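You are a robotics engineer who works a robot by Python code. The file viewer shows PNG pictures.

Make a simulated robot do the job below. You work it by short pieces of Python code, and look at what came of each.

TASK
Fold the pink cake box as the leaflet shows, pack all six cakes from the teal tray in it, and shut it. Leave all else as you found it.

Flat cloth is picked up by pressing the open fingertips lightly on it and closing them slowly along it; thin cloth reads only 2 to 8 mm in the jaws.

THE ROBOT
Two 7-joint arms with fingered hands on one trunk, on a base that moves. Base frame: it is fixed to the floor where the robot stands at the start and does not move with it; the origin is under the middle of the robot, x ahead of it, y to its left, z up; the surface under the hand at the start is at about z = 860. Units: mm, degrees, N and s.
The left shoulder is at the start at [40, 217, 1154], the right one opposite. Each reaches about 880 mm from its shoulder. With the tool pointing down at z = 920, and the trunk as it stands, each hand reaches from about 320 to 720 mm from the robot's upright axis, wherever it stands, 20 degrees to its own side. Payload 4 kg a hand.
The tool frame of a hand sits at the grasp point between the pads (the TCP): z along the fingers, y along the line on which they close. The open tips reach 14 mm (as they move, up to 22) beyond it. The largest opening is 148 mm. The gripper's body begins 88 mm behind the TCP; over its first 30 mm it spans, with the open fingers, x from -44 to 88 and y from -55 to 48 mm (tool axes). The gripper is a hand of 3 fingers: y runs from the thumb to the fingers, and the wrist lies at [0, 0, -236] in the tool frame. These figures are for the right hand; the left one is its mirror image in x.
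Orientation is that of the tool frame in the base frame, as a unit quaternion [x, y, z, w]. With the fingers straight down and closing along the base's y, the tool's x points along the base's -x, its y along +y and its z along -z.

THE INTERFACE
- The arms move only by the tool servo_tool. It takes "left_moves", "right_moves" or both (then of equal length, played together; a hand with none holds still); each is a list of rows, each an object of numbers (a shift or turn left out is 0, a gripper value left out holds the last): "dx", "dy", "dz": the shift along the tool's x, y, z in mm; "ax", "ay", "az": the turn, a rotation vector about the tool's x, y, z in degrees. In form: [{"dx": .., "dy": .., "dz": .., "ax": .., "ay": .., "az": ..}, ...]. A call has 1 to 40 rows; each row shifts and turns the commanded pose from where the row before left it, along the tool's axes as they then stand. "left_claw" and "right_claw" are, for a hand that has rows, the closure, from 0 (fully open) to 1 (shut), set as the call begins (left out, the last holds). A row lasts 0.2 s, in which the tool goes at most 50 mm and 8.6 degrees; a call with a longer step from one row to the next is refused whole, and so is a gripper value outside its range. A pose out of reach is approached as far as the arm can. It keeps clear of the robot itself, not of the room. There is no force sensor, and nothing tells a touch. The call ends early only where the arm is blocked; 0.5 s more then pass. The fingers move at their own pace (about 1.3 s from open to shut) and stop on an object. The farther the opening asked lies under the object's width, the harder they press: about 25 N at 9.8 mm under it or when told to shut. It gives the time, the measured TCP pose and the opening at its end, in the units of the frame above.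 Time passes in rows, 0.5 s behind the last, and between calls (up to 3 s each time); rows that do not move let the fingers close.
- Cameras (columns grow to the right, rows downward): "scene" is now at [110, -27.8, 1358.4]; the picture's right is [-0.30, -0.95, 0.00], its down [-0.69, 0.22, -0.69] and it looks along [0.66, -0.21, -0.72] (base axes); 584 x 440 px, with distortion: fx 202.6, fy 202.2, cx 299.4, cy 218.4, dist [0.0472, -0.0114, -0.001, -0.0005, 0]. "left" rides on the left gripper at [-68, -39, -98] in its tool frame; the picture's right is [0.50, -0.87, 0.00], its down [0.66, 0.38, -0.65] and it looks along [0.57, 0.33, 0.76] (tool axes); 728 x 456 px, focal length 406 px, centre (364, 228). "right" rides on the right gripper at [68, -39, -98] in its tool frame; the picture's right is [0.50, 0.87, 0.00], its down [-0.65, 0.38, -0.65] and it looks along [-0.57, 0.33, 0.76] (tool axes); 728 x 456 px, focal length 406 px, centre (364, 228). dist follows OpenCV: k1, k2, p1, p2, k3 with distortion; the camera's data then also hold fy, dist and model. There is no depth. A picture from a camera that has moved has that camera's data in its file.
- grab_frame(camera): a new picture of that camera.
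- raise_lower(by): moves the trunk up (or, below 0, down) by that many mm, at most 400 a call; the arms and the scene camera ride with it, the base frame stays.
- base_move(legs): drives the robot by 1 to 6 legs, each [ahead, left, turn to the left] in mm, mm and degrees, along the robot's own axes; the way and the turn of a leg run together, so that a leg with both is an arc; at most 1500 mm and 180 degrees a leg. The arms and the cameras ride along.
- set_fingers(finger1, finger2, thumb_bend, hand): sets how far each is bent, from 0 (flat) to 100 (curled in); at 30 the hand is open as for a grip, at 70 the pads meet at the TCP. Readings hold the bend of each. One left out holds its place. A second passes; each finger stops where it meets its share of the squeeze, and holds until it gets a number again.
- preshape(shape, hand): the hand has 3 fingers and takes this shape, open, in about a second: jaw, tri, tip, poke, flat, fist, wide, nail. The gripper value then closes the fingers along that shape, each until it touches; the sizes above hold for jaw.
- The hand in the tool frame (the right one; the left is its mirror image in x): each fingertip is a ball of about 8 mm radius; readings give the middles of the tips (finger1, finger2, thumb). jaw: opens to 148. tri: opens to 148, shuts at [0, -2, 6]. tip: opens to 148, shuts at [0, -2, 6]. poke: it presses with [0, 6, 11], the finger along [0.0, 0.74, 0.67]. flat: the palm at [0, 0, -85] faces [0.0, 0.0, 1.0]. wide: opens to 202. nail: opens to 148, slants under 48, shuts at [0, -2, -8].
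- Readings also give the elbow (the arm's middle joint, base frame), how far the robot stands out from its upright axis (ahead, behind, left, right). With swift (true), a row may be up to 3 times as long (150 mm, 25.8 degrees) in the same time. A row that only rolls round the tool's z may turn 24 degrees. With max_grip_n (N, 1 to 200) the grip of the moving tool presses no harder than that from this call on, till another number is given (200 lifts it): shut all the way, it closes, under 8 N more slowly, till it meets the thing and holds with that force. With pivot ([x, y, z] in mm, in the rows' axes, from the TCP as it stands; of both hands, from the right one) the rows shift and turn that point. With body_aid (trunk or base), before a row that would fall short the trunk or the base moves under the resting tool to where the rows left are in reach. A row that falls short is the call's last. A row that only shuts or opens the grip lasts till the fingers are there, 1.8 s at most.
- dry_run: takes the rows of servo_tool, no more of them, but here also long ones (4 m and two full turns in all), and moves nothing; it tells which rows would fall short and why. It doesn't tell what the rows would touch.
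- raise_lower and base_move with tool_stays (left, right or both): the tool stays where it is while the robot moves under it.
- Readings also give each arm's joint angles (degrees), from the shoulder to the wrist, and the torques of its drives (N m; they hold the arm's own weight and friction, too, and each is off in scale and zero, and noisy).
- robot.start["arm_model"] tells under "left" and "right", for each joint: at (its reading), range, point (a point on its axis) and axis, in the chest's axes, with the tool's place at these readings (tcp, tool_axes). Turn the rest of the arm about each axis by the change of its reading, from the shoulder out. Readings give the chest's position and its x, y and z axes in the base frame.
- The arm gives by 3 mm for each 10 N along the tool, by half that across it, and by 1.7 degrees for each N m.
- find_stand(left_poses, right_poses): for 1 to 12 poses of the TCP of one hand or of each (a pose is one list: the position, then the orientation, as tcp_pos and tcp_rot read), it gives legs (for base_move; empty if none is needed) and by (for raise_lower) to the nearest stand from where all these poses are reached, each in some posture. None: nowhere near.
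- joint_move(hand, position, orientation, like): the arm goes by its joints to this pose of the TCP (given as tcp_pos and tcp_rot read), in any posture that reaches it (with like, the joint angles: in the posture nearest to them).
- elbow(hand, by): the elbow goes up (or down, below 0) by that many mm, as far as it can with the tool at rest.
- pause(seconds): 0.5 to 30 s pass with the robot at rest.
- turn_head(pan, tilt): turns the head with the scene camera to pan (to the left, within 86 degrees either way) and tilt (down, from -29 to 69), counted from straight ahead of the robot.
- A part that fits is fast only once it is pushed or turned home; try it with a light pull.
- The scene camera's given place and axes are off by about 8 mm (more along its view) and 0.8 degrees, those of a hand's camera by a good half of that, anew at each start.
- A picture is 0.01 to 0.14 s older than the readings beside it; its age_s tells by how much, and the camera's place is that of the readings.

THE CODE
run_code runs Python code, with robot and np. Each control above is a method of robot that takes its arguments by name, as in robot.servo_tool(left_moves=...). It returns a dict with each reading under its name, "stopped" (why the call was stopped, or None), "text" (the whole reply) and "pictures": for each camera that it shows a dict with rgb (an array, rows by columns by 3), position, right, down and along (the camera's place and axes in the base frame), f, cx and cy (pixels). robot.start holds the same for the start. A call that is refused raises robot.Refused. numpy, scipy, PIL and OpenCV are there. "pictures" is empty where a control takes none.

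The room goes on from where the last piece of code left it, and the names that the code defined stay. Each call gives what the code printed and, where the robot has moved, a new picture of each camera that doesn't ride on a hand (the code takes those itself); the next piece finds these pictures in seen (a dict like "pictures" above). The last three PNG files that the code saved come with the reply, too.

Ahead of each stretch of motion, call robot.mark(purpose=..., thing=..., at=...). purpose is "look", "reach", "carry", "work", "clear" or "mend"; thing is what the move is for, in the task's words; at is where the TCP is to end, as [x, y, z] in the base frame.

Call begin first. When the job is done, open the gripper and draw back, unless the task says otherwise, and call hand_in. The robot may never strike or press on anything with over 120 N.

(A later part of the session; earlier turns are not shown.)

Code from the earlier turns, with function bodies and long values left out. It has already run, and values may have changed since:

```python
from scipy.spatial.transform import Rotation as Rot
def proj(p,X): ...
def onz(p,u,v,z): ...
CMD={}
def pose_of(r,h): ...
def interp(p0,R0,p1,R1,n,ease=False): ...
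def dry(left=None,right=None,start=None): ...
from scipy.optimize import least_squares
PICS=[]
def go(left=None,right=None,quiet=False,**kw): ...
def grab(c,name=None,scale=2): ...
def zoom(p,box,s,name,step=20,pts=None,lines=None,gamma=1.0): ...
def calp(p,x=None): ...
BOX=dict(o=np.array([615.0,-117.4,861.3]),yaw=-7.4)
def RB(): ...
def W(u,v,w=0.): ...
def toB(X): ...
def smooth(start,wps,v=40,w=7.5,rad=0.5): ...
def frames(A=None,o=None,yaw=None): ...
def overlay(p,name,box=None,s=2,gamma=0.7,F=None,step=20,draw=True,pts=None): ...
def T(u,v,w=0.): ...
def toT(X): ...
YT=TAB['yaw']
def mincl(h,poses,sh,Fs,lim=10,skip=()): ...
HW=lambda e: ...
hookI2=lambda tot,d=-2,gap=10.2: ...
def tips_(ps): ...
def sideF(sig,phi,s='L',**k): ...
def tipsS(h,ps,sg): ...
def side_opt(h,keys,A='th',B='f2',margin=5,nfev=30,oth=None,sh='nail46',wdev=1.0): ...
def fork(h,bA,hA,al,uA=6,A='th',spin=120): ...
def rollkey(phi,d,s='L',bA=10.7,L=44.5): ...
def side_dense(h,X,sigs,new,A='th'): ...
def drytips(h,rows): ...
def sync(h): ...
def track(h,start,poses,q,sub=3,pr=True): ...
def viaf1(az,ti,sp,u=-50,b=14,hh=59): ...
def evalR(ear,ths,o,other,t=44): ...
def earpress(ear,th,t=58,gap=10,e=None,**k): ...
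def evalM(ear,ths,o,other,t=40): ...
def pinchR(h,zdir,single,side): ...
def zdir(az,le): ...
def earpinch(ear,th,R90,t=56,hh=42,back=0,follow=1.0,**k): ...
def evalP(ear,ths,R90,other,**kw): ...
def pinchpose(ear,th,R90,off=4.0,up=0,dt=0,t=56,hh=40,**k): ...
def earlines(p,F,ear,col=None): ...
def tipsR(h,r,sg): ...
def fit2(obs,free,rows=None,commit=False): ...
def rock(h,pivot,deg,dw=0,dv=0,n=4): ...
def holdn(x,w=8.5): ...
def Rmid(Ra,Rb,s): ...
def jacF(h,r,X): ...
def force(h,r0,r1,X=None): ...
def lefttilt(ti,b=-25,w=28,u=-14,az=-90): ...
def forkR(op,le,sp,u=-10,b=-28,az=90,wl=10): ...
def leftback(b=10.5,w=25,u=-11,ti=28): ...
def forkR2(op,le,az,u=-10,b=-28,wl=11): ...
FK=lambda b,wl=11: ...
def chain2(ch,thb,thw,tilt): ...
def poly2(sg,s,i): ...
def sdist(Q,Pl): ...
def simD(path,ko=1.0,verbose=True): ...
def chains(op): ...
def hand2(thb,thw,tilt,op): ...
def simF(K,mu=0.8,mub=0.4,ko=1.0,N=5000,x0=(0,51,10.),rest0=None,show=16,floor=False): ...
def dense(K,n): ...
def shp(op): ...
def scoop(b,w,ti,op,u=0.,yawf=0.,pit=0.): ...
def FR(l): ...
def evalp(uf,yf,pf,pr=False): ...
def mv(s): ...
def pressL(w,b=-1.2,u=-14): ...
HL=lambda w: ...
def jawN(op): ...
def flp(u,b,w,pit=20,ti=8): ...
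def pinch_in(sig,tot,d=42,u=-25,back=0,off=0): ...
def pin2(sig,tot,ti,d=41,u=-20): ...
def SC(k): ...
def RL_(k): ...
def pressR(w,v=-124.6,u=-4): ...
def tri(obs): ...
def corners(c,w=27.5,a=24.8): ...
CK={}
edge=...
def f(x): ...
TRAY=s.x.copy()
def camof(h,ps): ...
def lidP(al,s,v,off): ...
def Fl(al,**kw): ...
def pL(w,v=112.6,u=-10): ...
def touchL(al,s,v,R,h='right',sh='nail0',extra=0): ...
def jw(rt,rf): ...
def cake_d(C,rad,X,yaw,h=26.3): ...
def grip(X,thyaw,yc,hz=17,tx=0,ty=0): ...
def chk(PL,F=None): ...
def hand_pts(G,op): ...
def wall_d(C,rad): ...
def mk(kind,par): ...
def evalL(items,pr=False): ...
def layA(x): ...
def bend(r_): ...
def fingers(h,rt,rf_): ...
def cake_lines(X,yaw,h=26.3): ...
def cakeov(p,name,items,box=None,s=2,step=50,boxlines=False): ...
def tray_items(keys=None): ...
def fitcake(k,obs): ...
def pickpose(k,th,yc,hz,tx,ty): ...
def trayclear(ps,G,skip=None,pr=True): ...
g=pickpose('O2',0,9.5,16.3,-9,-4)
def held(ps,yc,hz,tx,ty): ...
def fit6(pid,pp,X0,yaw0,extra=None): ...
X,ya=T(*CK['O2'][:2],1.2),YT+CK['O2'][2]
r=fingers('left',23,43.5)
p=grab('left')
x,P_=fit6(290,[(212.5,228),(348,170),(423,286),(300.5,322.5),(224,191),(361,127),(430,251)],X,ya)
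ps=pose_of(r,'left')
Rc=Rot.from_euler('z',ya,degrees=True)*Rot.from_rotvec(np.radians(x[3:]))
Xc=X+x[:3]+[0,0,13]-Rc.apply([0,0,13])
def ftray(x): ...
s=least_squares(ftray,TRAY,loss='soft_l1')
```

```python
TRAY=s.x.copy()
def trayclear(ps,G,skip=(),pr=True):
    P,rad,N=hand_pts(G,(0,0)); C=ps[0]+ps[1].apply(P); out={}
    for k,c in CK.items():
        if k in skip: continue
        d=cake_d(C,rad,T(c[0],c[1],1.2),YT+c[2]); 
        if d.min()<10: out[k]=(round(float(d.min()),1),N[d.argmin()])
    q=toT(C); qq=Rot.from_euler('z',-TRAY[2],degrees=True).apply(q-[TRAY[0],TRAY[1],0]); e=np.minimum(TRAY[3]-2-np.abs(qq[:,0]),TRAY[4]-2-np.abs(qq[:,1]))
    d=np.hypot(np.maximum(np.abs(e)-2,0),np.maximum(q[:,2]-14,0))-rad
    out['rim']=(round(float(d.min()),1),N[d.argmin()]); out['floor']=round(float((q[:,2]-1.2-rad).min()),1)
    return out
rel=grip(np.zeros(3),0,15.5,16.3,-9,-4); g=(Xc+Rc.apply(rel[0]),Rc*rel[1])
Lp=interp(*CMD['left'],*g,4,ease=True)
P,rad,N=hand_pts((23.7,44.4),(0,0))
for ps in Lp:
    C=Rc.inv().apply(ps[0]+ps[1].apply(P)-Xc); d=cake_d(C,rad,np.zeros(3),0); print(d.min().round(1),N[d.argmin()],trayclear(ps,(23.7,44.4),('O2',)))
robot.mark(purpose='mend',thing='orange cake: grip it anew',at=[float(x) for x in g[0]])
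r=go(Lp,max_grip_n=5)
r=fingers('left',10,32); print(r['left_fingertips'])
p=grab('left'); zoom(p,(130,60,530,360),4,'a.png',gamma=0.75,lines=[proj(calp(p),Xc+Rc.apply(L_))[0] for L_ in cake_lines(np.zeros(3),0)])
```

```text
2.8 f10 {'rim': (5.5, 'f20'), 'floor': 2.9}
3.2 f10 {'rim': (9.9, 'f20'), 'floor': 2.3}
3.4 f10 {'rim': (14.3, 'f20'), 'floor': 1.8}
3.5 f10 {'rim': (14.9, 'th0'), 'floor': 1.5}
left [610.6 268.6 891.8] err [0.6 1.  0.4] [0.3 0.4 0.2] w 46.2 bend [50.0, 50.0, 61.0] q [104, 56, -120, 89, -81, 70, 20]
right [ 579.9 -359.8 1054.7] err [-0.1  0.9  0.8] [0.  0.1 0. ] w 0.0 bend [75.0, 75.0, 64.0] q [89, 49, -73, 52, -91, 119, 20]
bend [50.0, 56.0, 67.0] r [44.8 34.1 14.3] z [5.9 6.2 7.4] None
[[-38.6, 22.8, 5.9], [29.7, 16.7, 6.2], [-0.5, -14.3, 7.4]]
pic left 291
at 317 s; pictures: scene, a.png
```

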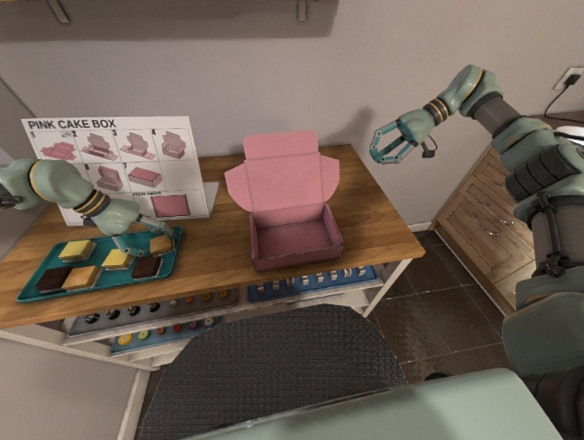

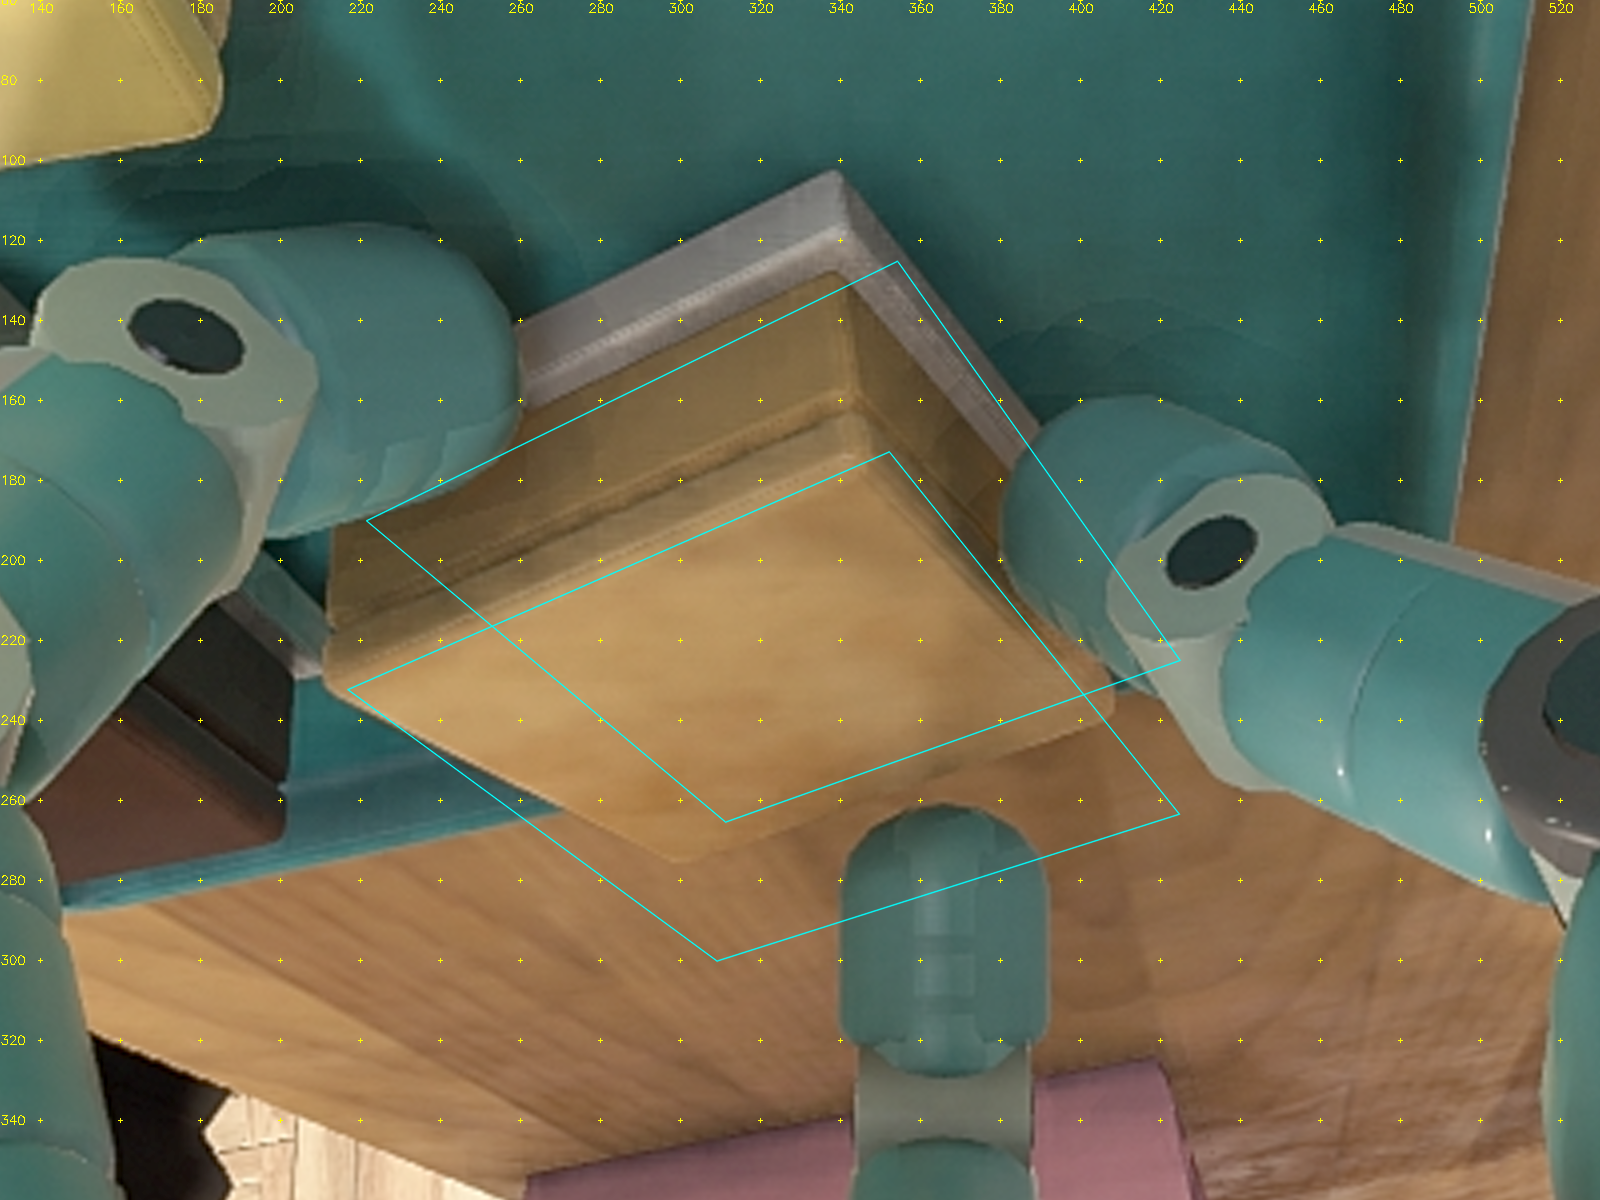

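```python
x,P_=fit6(291,[(211,230),(345,173),(409,238),(300,276),None,(339,116)],X,ya); print(toT(P_).round(1))
fitcake('O2',{291:[(211,230),(345,173),(409,238),(300,276)]})
ps=pose_of(r,'left'); print(toT(ps[0]+ps[1].apply(r['left_fingertips'])).round(1))
g=pickpose('O2',0,15.5,16.5,-9,-2)
Lp=interp(*CMD['left'],*g,4,ease=True)
for ps in [CMD['left']]+Lp: print(trayclear(ps,(23.7,44.4)))
```

```text
[-9.4  3.1  0.3 -0.6  0.3 -2.8] [-0.6  0.4 -0.6 -0.9  0.2 -0.4  0.2 -0.3  1.   1.1]
[[-103.6  392.    27.6]
 [ -56.3  406.4   27.4]
 [ -42.   359.1   27.9]
 [ -89.3  344.8   28.2]
 [-106.   393.1    9.3]
 [ -55.1  408.5    9. ]
 [ -39.7  357.6    9.6]
 [ -90.6  342.2    9.9]]
O2 [-72.8 375.1  16.6] was [-63.1 373.5  19.7] [-0.1  0.4  0.2  0.4 -0.2 -0.6 -0.1 -1.4]
[[-86.9 407.7  11.4]
 [-60.8 349.1  35.7]
 [-40.1 384.5  21.9]]
{'O2': (-0.5, 'f10'), 'rim': (14.9, 'th0'), 'floor': 1.5}
{'O2': (0.4, 'f10'), 'rim': (14.0, 'f20'), 'floor': 1.6}
{'O2': (1.7, 'f10'), 'rim': (9.4, 'f20'), 'floor': 1.8}
{'O2': (2.8, 'f10'), 'rim': (4.7, 'f20'), 'floor': 2.2}
{'O2': (3.4, 'f10'), 'rim': (1.6, 'f20'), 'floor': 2.4}
at 317 s; pictures: none, as the robot has not moved
```

```python
g=pickpose('O2',0,15.5,17,-9,-2)
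robot.mark(purpose='mend',thing='orange cake: grip it anew',at=[float(x) for x in g[0]])
r=fingers('left',23,44)
r=go(interp(*CMD['left'],*g,4,ease=True)); print(r['left_fingertips'])
p=grab('left'); cakeov(p,'a.png',tray_items(),(130,60,530,360),4,20)
```

```text
bend [50.0, 50.0, 62.0] r [44.8 44.9 21.3] z [5.9 5.8 6.3] None
left [607.6 267.2 886.2] err [1.  0.3 0.8] [0.  0.2 0. ] w 44.8 bend [50.0, 50.0, 61.0] q [109, 49, -127, 91, -90, 73, 29]
right [ 580.2 -359.9 1054.6] err [0.2 0.8 0.7] [0.  0.1 0. ] w 0.0 bend [75.0, 75.0, 64.0] q [88, 50, -73, 53, -91, 119, 20]
[[-39.3, 21.5, 5.6], [38.7, 22.7, 5.8], [0.4, -23.0, 5.9]]
pic left 292
at 320 s; pictures: scene, a.png
```

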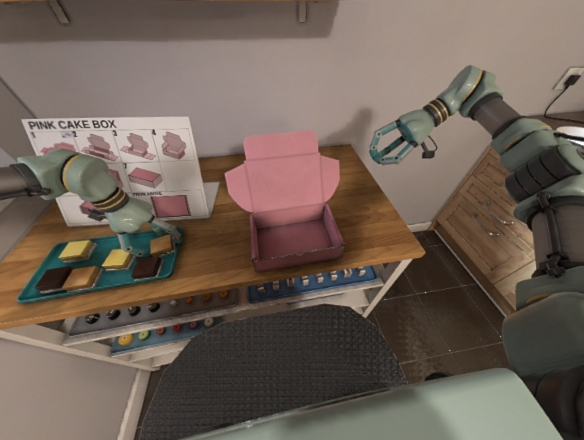

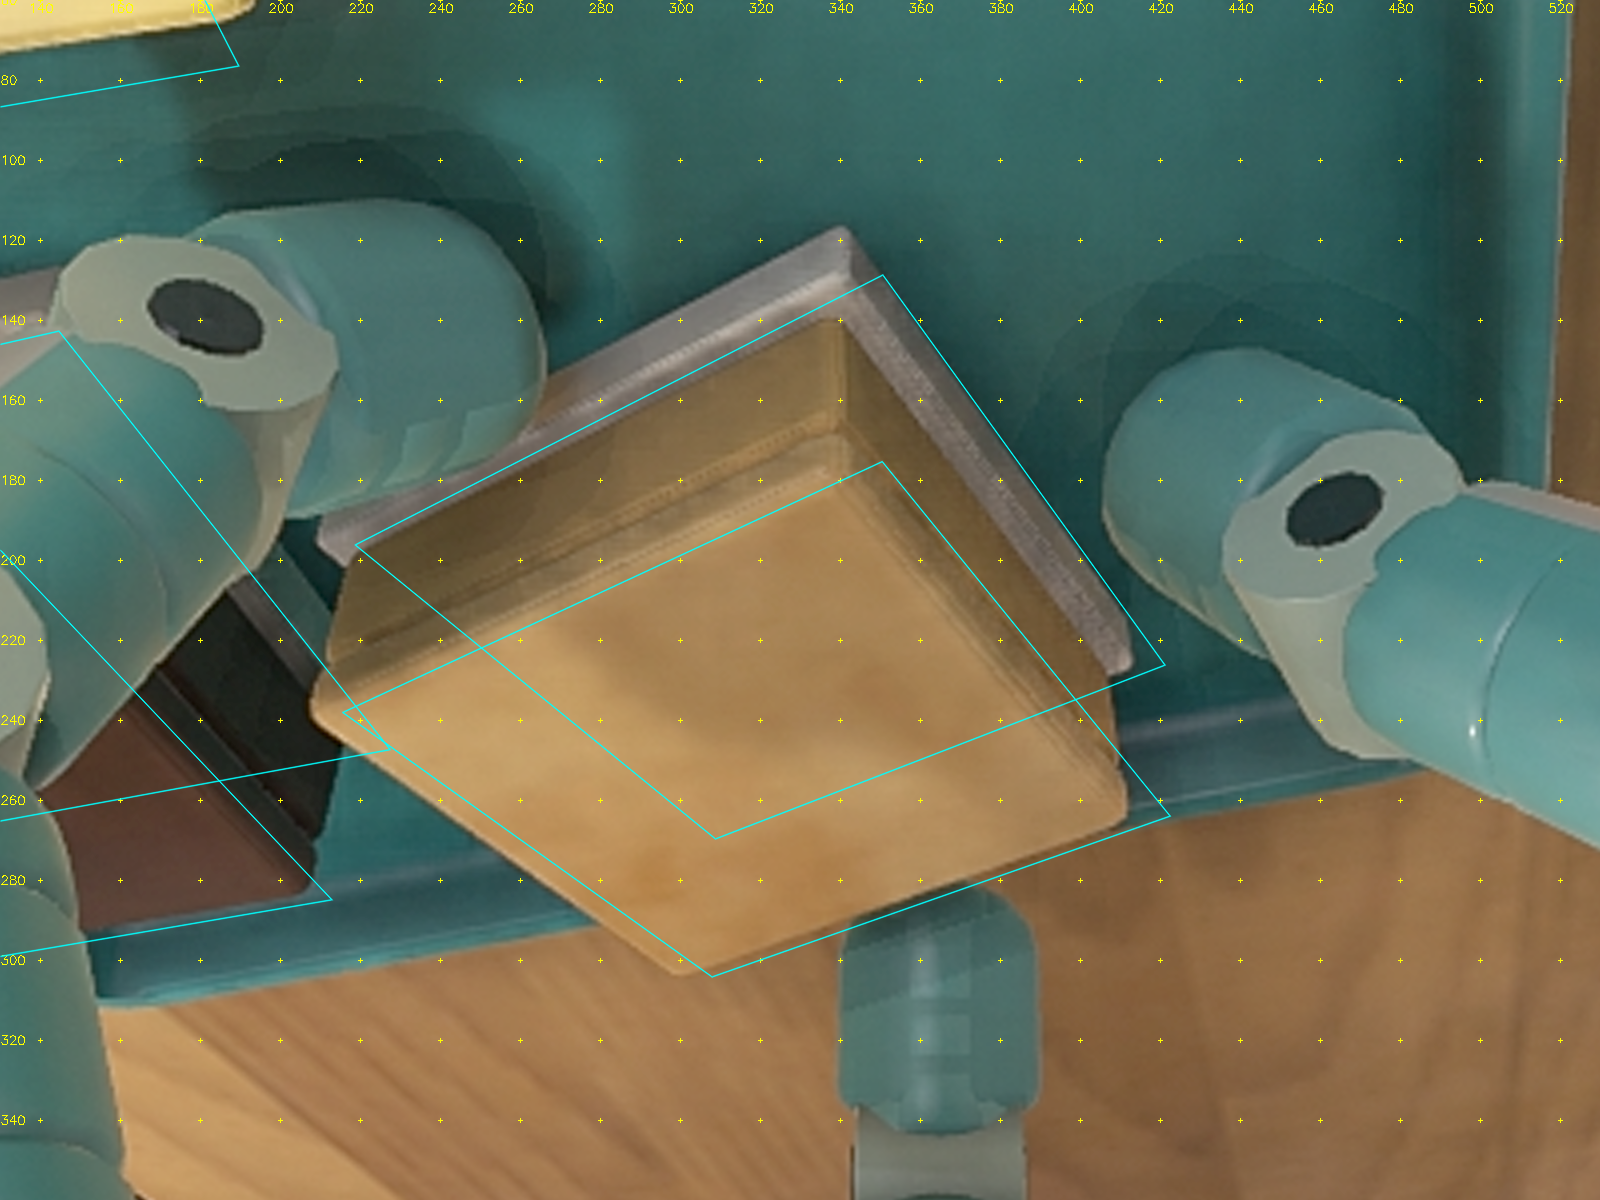

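```python
r=fingers('left',10,33); print(r['left_fingertips'])
ft=np.array(r['left_fingertips']); assert ft[1,0]-ft[0,0]<68 and ft[1,0]-ft[0,0]>60
Lp=interp(*CMD['left'],g[0]+[0,0,30],g[1],4,ease=True)
robot.mark(purpose='carry',thing='orange cake into the pink box',at=[float(x) for x in W(-27,-57,22)])
r=go(Lp); print(r['left_fingertips'])
cakeov(grab('left'),'a.png',[held(pose_of(r,'left'),18,17,-9,-2)],(130,60,530,360),4,20)
zoom(grab('scene'),(100,170,220,290),8,'b.png',gamma=0.8)
```

```text
bend [54.0, 55.0, 68.0] r [37.2 36.8 13.2] z [5.3 5.6 6.8] None
[[-32.1, 18.8, 5.3], [32.1, 18.0, 5.6], [-0.4, -13.2, 6.8]]
left [606.1 266.4 914. ] err [-0.5 -0.5 -1.4] [0.  0.2 0. ] w 29.2 bend [54.0, 54.0, 69.0] q [112, 50, -126, 92, -90, 77, 28]
right [ 580.3 -360.  1054.5] err [0.3 0.7 0.6] [0.  0.2 0.1] w 0.0 bend [75.0, 75.0, 64.0] q [88, 50, -73, 53, -91, 119, 20]
[[-32.1, 18.8, 5.3], [31.3, 19.6, 5.9], [0.2, -10.5, 6.5]]
pic left 293
pic scene 294
at 323 s; pictures: scene, a.png, b.png
```

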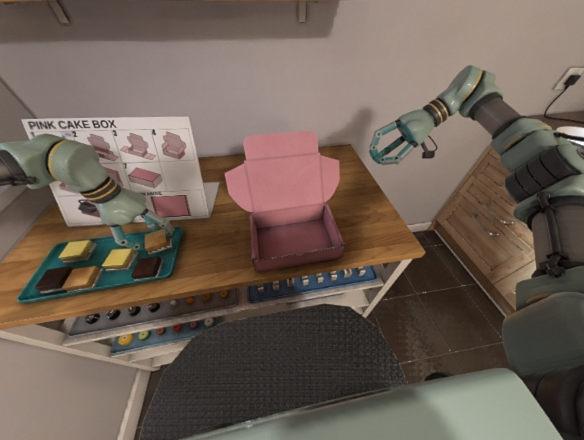

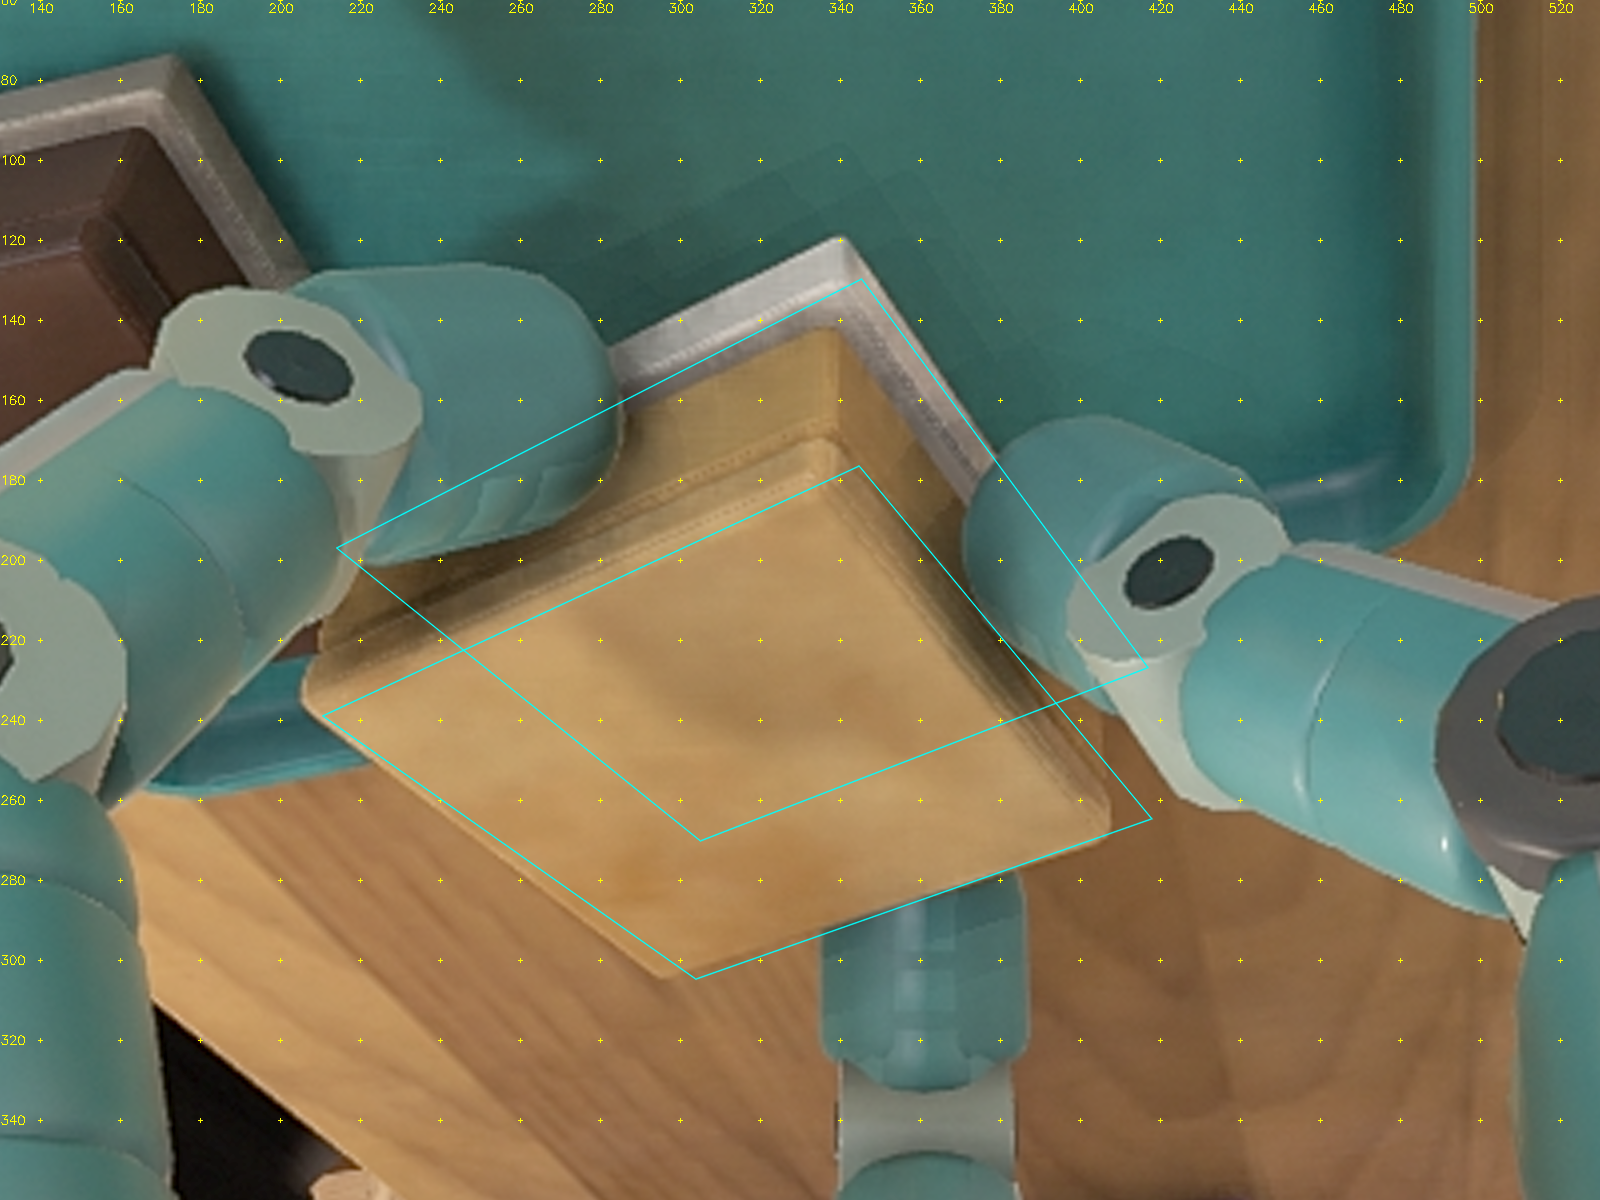

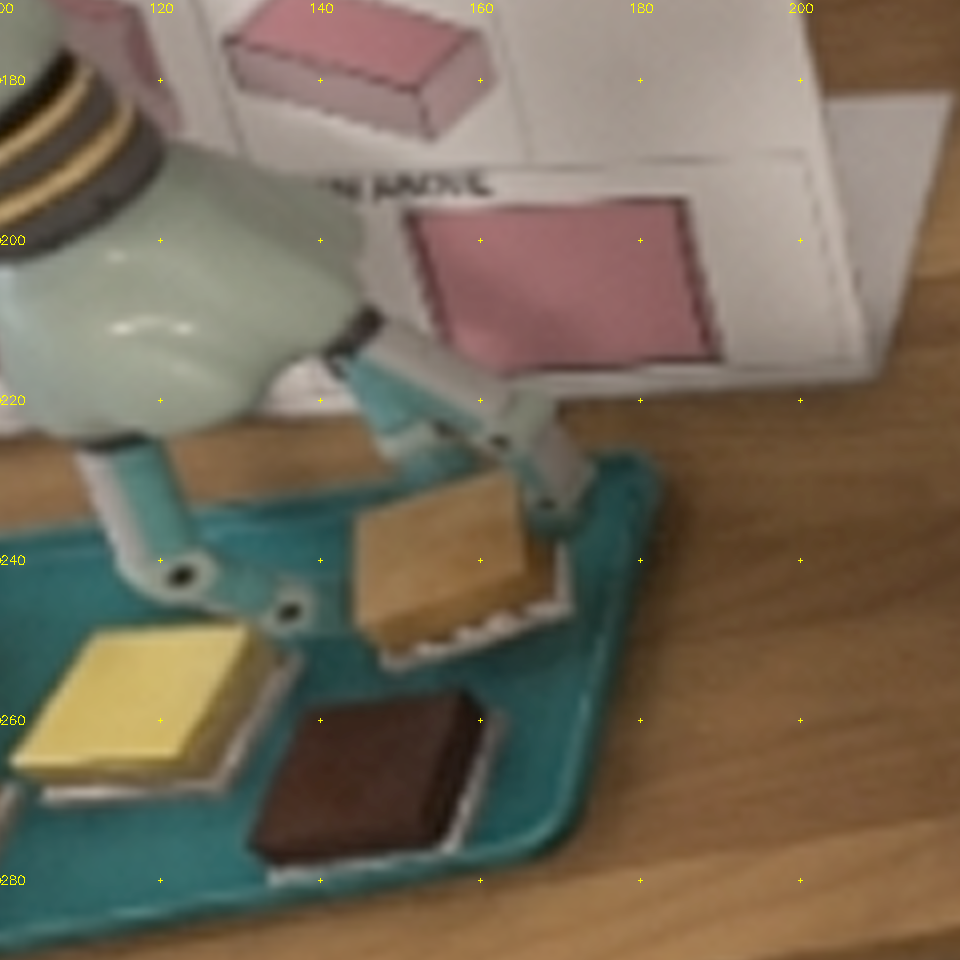

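```python
def inhand(pid,pp,guess):
    ps=pose_of(PICS[pid]['r'],'left'); X,ya=held(ps,*guess); x,P_=fit6(pid,pp,X,ya)
    Rc=Rot.from_euler('z',ya,degrees=True)*Rot.from_rotvec(np.radians(x[3:])); Xc=X+x[:3]+[0,0,13]-Rc.apply([0,0,13])
    rel=(Rc.inv().apply(ps[0]-Xc),Rc.inv()*ps[1]); print('tips in cake frame',(rel[0]+rel[1].apply(PICS[pid]['r']['left_fingertips'])).round(1).tolist()); return rel
def placepose(rel,u,v,th=0,w=0.):
    Rc=Rot.from_euler('z',BOX['yaw']+th,degrees=True); return (W(u,v,w)+Rc.apply(rel[0]),Rc*rel[1])
DONE={}
def boxclear(ps,G,pr=True):
    P,rad,N=hand_pts(G,(0,0)); C=toB(ps[0]+ps[1].apply(P)); a,b=wall_d(C,rad); out={'uw':(round(float(a.min()),1),N[a.argmin()]),'vw':(round(float(b.min()),1),N[b.argmin()]),'floor':round(float((C[:,2]-rad).min()),1)}
    for k,c in DONE.items():
        d=cake_d(C,rad,np.array([c[0],c[1],0.]),c[2])
        if d.min()<9: out[k]=(round(float(d.min()),1),N[d.argmin()])
    return out
rel=inhand(293,[(205,235),(337,176.5),(408,267),(295.5,305),None,(340,129)],(19.5,17,-9,-2))
pl=placepose(rel,-43.5,-57); print(boxclear(pl,(14,40.5)))
def carry(start,pl,hw=80,side=-1):
    up=(start[0]*[1,1,0]+[0,0,pl[0][2]+72],start[1]); hov=(pl[0]+[0,0,hw],pl[1])
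    d=hov[0]-up[0]; d[2]=0; d/=np.linalg.norm(d); Rm=lambda s:start[1]*Rot.from_rotvec((start[1].inv()*pl[1]).as_rotvec()*s)
    L=np.linalg.norm((hov[0]-up[0])[:2])
    a=(up[0]+d*25,Rm(0.05)); b=(up[0]+d*min(120,L*0.35)+[0,0,26],Rm(0.35)); c=(hov[0]-d*45+[0,0,98-hw],Rm(0.95))
    return smooth(start,[a+(28,),b+(40,),c+(42,),hov+(25,)],w=8)
Lp=carry(CMD['left'],pl); print(len(Lp),[toB(a[0]).round().tolist() for a in Lp])
print(mincl('left',Lp,jw(11,37),frames(),lim=25)); dry(Lp)
```

```text
[-1.1  0.5 -0.7 -1.8 -0.2 -1.2] [-0.4 -0.   0.1 -0.5  0.5 -0.1 -0.  -0.3 -0.   0.9]
tips in cake frame [[1.0, 31.2, 14.3], [1.6, -31.8, 21.7], [31.0, -0.5, 15.9]]
{'uw': (20.9, 'f11'), 'vw': (0.1, 'f21'), 'floor': 5.0}
14 [[65.0, 371.0, 65.0], [62.0, 356.0, 88.0], [56.0, 326.0, 102.0], [48.0, 289.0, 113.0], [40.0, 251.0, 120.0], [32.0, 211.0, 121.0], [24.0, 170.0, 121.0], [15.0, 130.0, 121.0], [7.0, 89.0, 121.0], [-1.0, 49.0, 121.0], [-9.0, 8.0, 121.0], [-16.0, -23.0, 116.0], [-21.0, -46.0, 107.0], [-23.0, -57.0, 103.0]]
{}
every row is in reach
left fingertips at the last pose, as now bent (base frame): [[452.0, -122.0, 955.0], [445.0, -184.0, 963.0], [479.0, -156.0, 958.0]]
at 323 s; pictures: scene
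```

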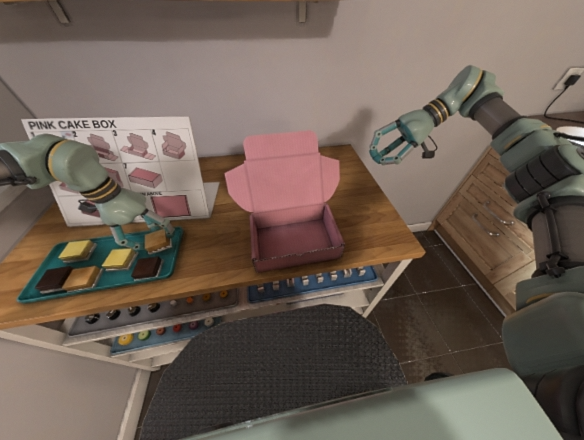

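```python
def placepose(rel,u,v,th=0,w=0.,roll=0,pitch=0):
    """roll>0: the hand's top leans to the right"""
    Rc=RB()*Rot.from_rotvec(np.radians([roll,pitch,0]))*Rot.from_euler('z',th,degrees=True); return (W(u,v,w)+Rc.apply(rel[0]),Rc*rel[1])
pl=placepose(rel,-43.5,-57,w=1,roll=-2.5); print(boxclear(pl,(14,40.5)))
Lp=carry(CMD['left'],pl,hw=76)
r=go(Lp); print(r['left_fingertips'])
p=grab('left'); cakeov(p,'a.png',[(W(-43.5,-57,0),BOX['yaw'])],boxlines=True)
overlay(grab('scene'),'b.png',(200,120,400,300),6)
```

```text
{'uw': (20.8, 'f11'), 'vw': (3.2, 'f21'), 'floor': 4.5}
left [ 468.1 -153.5  962.5] err [-0.3  0.5  0.9] [0.1 0.2 0.2] w 28.8 bend [54.0, 54.0, 69.0] q [110, -1, -108, 89, -87, 75, 63]
right [ 579.9 -361.4 1054. ] err [-0.1 -0.7  0.1] [0.1 0.1 0. ] w 0.0 bend [75.0, 75.0, 64.0] q [89, 50, -73, 53, -91, 119, 20]
[[-32.1, 18.8, 5.3], [31.3, 19.6, 5.9], [0.2, -10.5, 6.5]]
pic left 295
pic scene 296
at 327 s; pictures: scene, a.png, b.png
```

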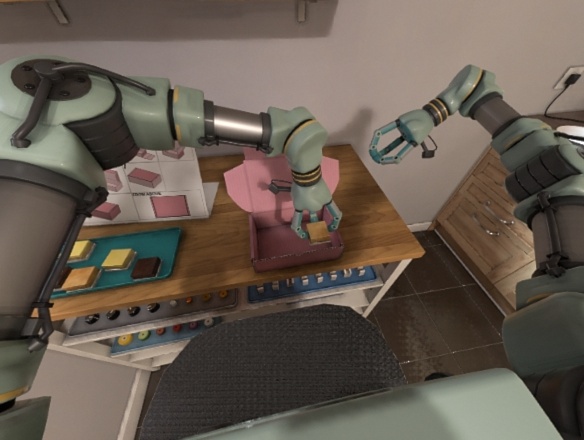

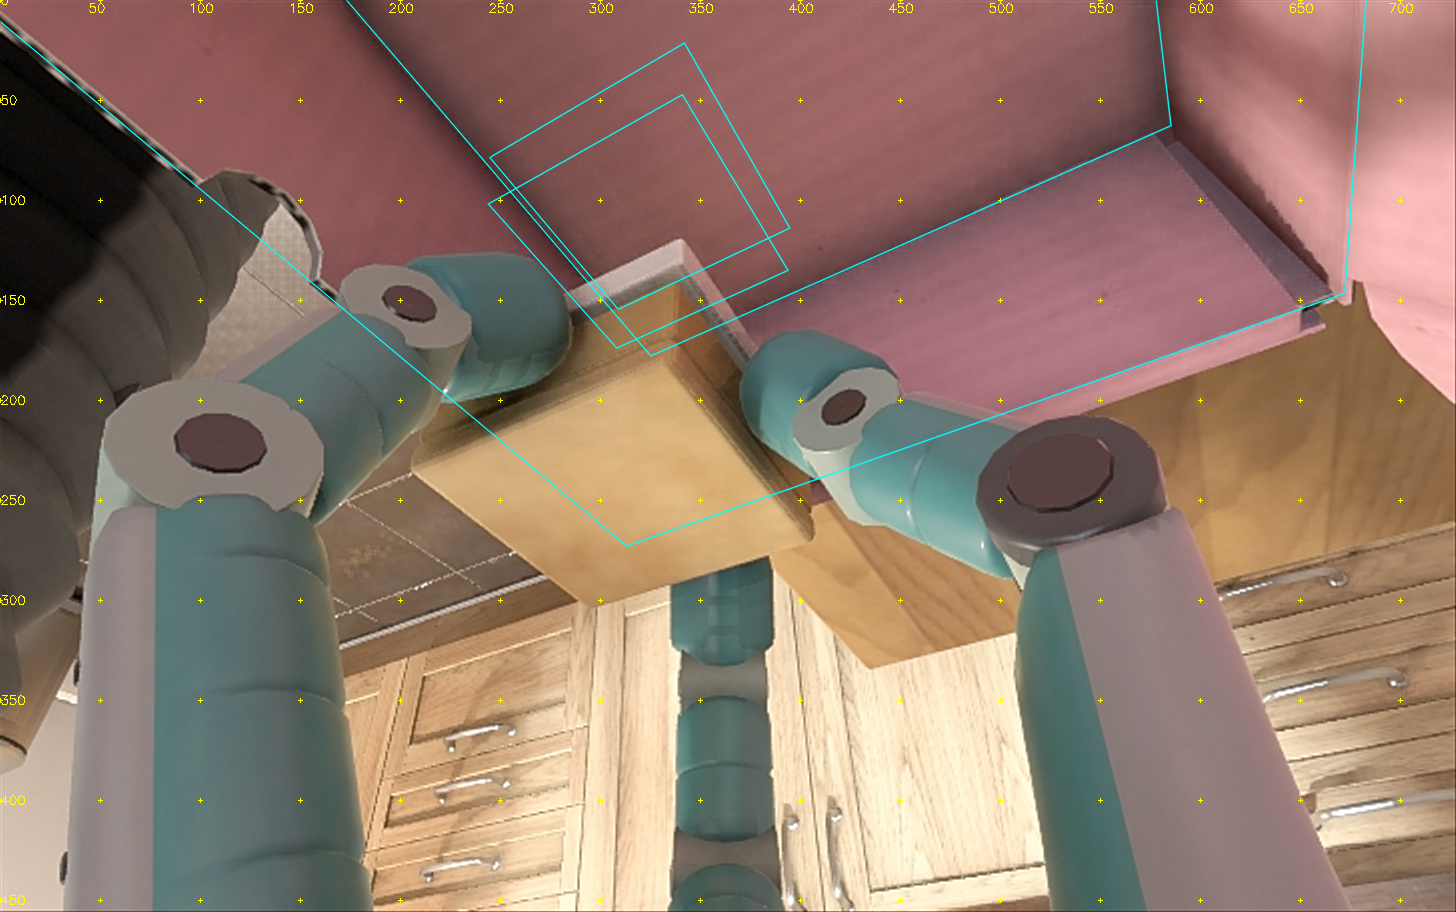

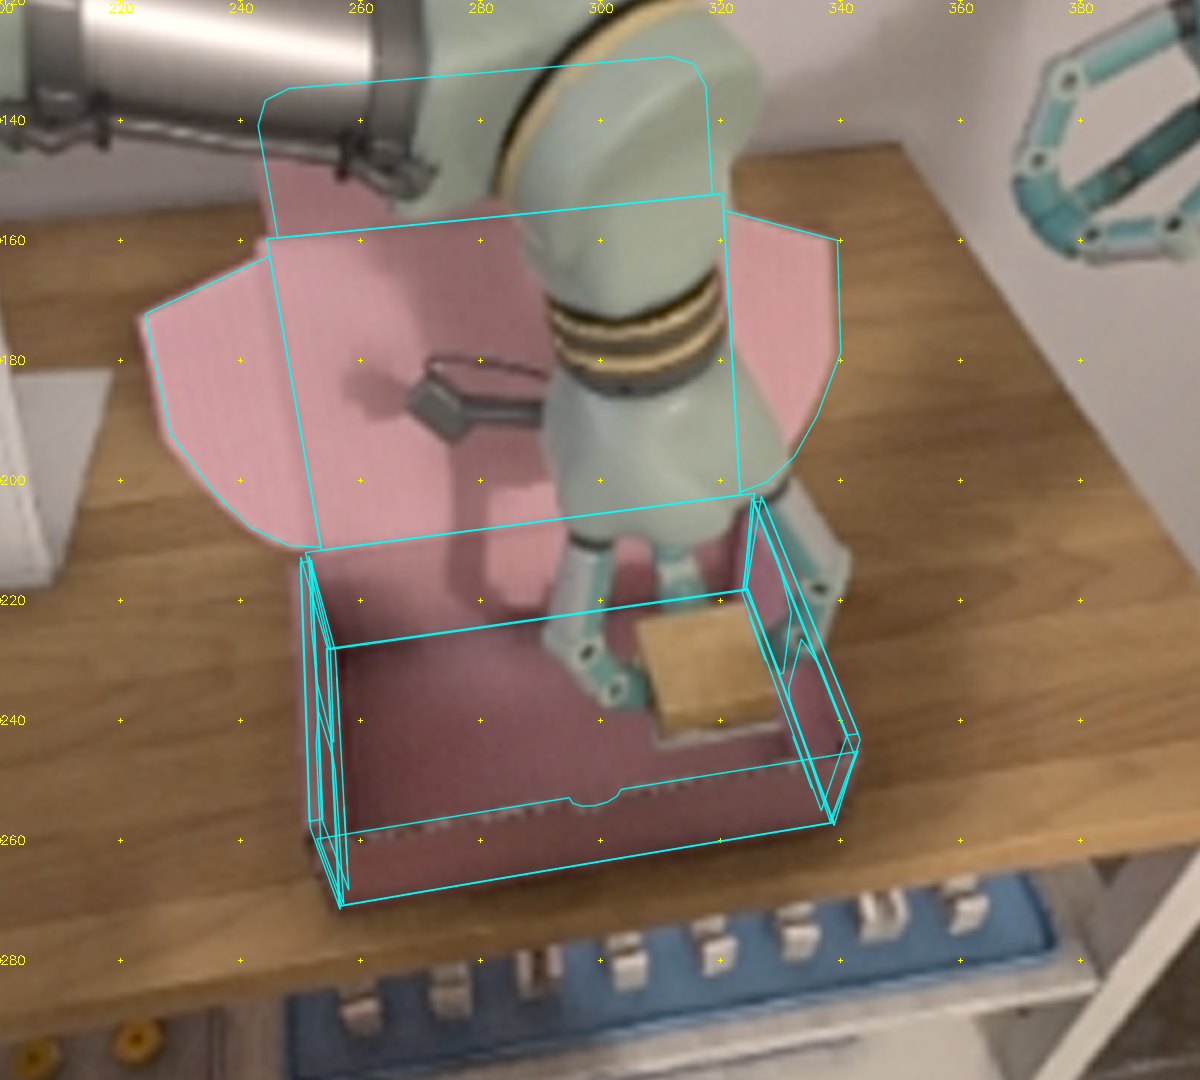

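```python
Lp=smooth(CMD['left'],[(pl[0]+[0,0,16],pl[1],20),(pl[0],pl[1],8)])
r=go(Lp); print(r['left_fingertips'])
p=grab('left'); cakeov(p,'a.png',[(W(-43.5,-57,0),BOX['yaw'])],boxlines=True)
```

```text
left [ 468.8 -152.   887.1] err [0.4 2.  1.5] [0.1 0.2 0.2] w 28.8 bend [54.0, 54.0, 69.0] q [102, -2, -112, 89, -92, 68, 68]
right [ 579.9 -361.4 1054. ] err [-0.1 -0.7  0.1] [0.  0.2 0.1] w 0.0 bend [75.0, 75.0, 64.0] q [89, 50, -73, 53, -91, 119, 20]
[[-32.1, 18.8, 5.3], [31.3, 19.6, 5.9], [0.2, -10.5, 6.5]]
pic left 297
at 329 s; pictures: scene, a.png
```

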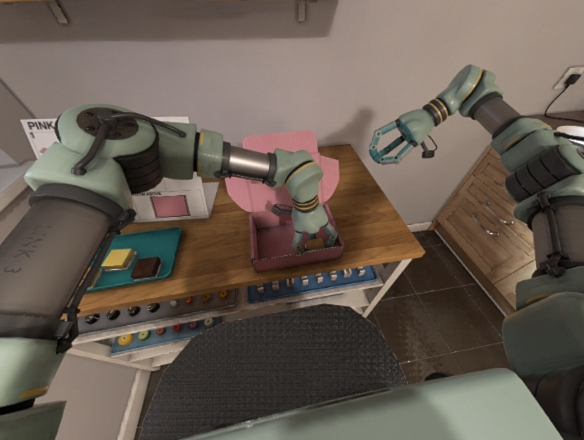

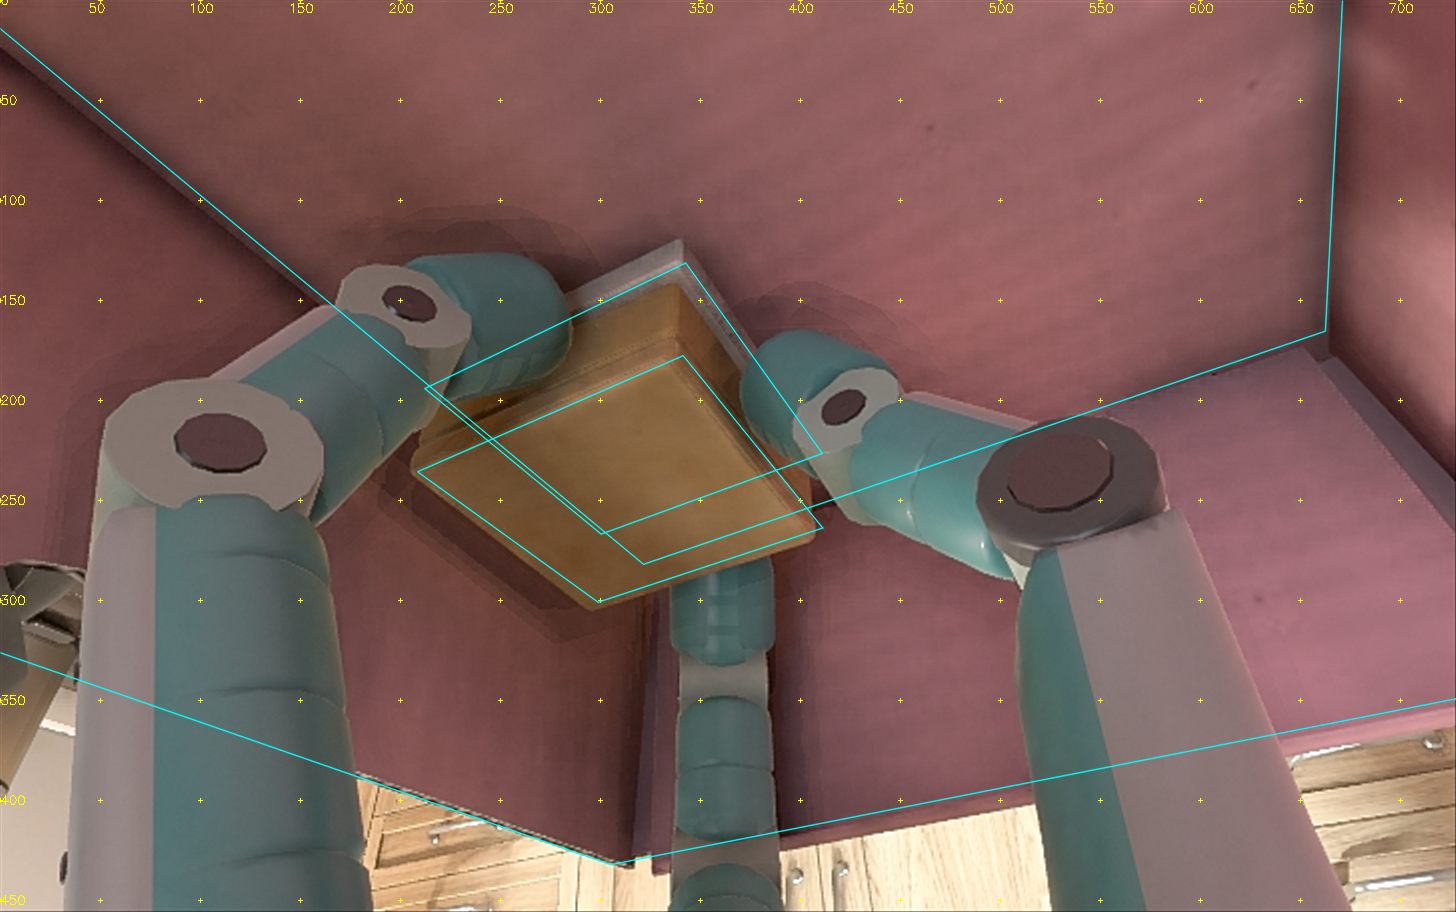

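```python
robot.mark(purpose='clear',thing='orange cake: let go in the box',at=[float(x) for x in pl[0]+[0,0,80]])
r=fingers('left',20,42.5)
p=grab('left'); cakeov(p,'b.png',[(W(-43.5,-57,0),BOX['yaw'])],(130,60,530,360),4,20)
DONE['O2']=[-43.5,-57,0]; CK.pop('O2')
GP=(18.5,17,9.5,-2); g=pickpose('C2',0,*GP); print(trayclear(g,(20,42.5)))
def back(start,g,hw=55,out=(0,0)):
    hov=(g[0]+[0,0,hw],g[1]); Rm=lambda s:start[1]*Rot.from_rotvec((start[1].inv()*g[1]).as_rotvec()*s)
    d=hov[0]-start[0]; d[2]=0; L=np.linalg.norm(d); d/=L; z0=start[0][2]
    o=RB().apply([out[0],out[1],0])
    a=(start[0]+[0,0,25]+o*0.3,start[1],13); b=(start[0]+[0,0,72]+o+d*12,Rm(0.03),26); c=(start[0]+d*70+[0,0,92],Rm(0.2),36)
    e=(hov[0]-d*70,Rm(0.9),44); e=(np.r_[e[0][:2],z0+85],e[1],44)
    return smooth(start,[a,b,c,e,hov+(28,)],w=8)
Lp=back(CMD['left'],g,out=(2,4)); print(len(Lp))
print(mincl('left',Lp[2:],jw(20,42.5),frames(),lim=12,skip=('oL','oR','eFL','eFR','eBL','eBR'))); dry(Lp)
```

```text
bend [51.0, 51.0, 64.0] r [43.1 43.  20.2] z [6.3 6.1 6.1] None
pic left 298
{'C2': (1.9, 'f20'), 'rim': (7.0, 'f20'), 'floor': 2.7}
17
{'sR:f20': 10.8, 'sR:f21': 11.8, 'iR:f20': 10.5, 'iR:f21': 11.6}
every row is in reach
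left fingertips at the last pose, as now bent (base frame): [[526.0, 327.0, 941.0], [516.0, 255.0, 929.0], [562.0, 286.0, 934.0]]
at 330 s; pictures: scene, b.png
```

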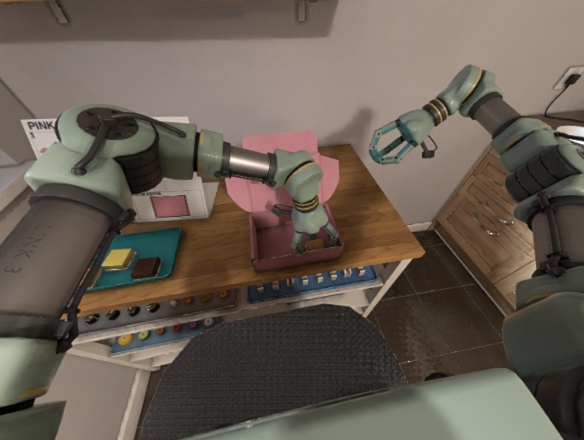

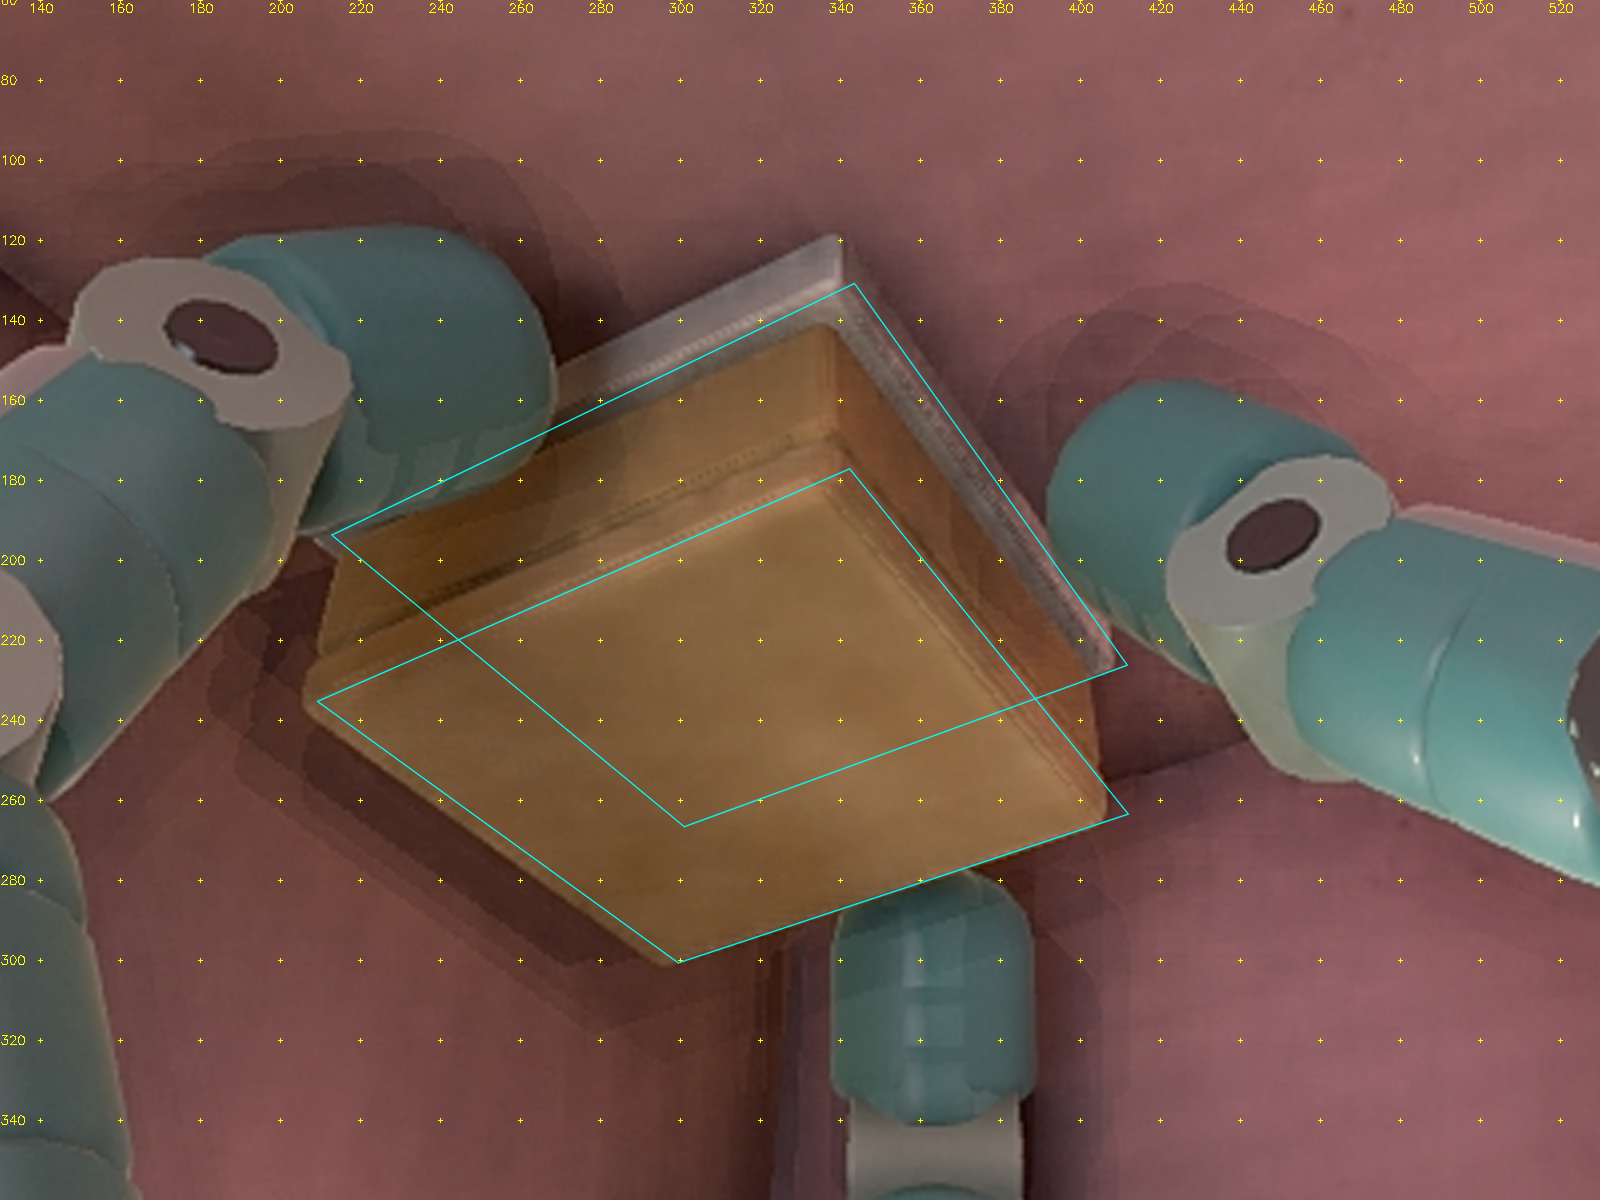

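```python
DONE['O2']=[-44.5,-57,0]
robot.mark(purpose='reach',thing='chocolate cake on the teal tray',at=[float(x) for x in g[0]])
r=go(Lp)
cakeov(grab('left'),'a.png',tray_items())
cakeov(grab('scene'),'b.png',tray_items()+[(W(c[0],c[1],0),BOX['yaw']+c[2]) for c in DONE.values()],(0,120,400,320),4,20,boxlines=True)
```

```text
left [542.  286.4 940.7] err [-0.5 -0.3  0.4] [-0.   0.1  0.2] w 41.7 bend [51.0, 51.0, 62.0] q [119, 49, -127, 109, -110, 95, 25]
right [ 580.6 -360.2 1053.4] err [ 0.6  0.5 -0.5] [0.  0.2 0.1] w 0.0 bend [75.0, 75.0, 64.0] q [89, 49, -73, 52, -91, 119, 20]
pic left 299
pic scene 300
at 335 s; pictures: scene, a.png, b.png
```

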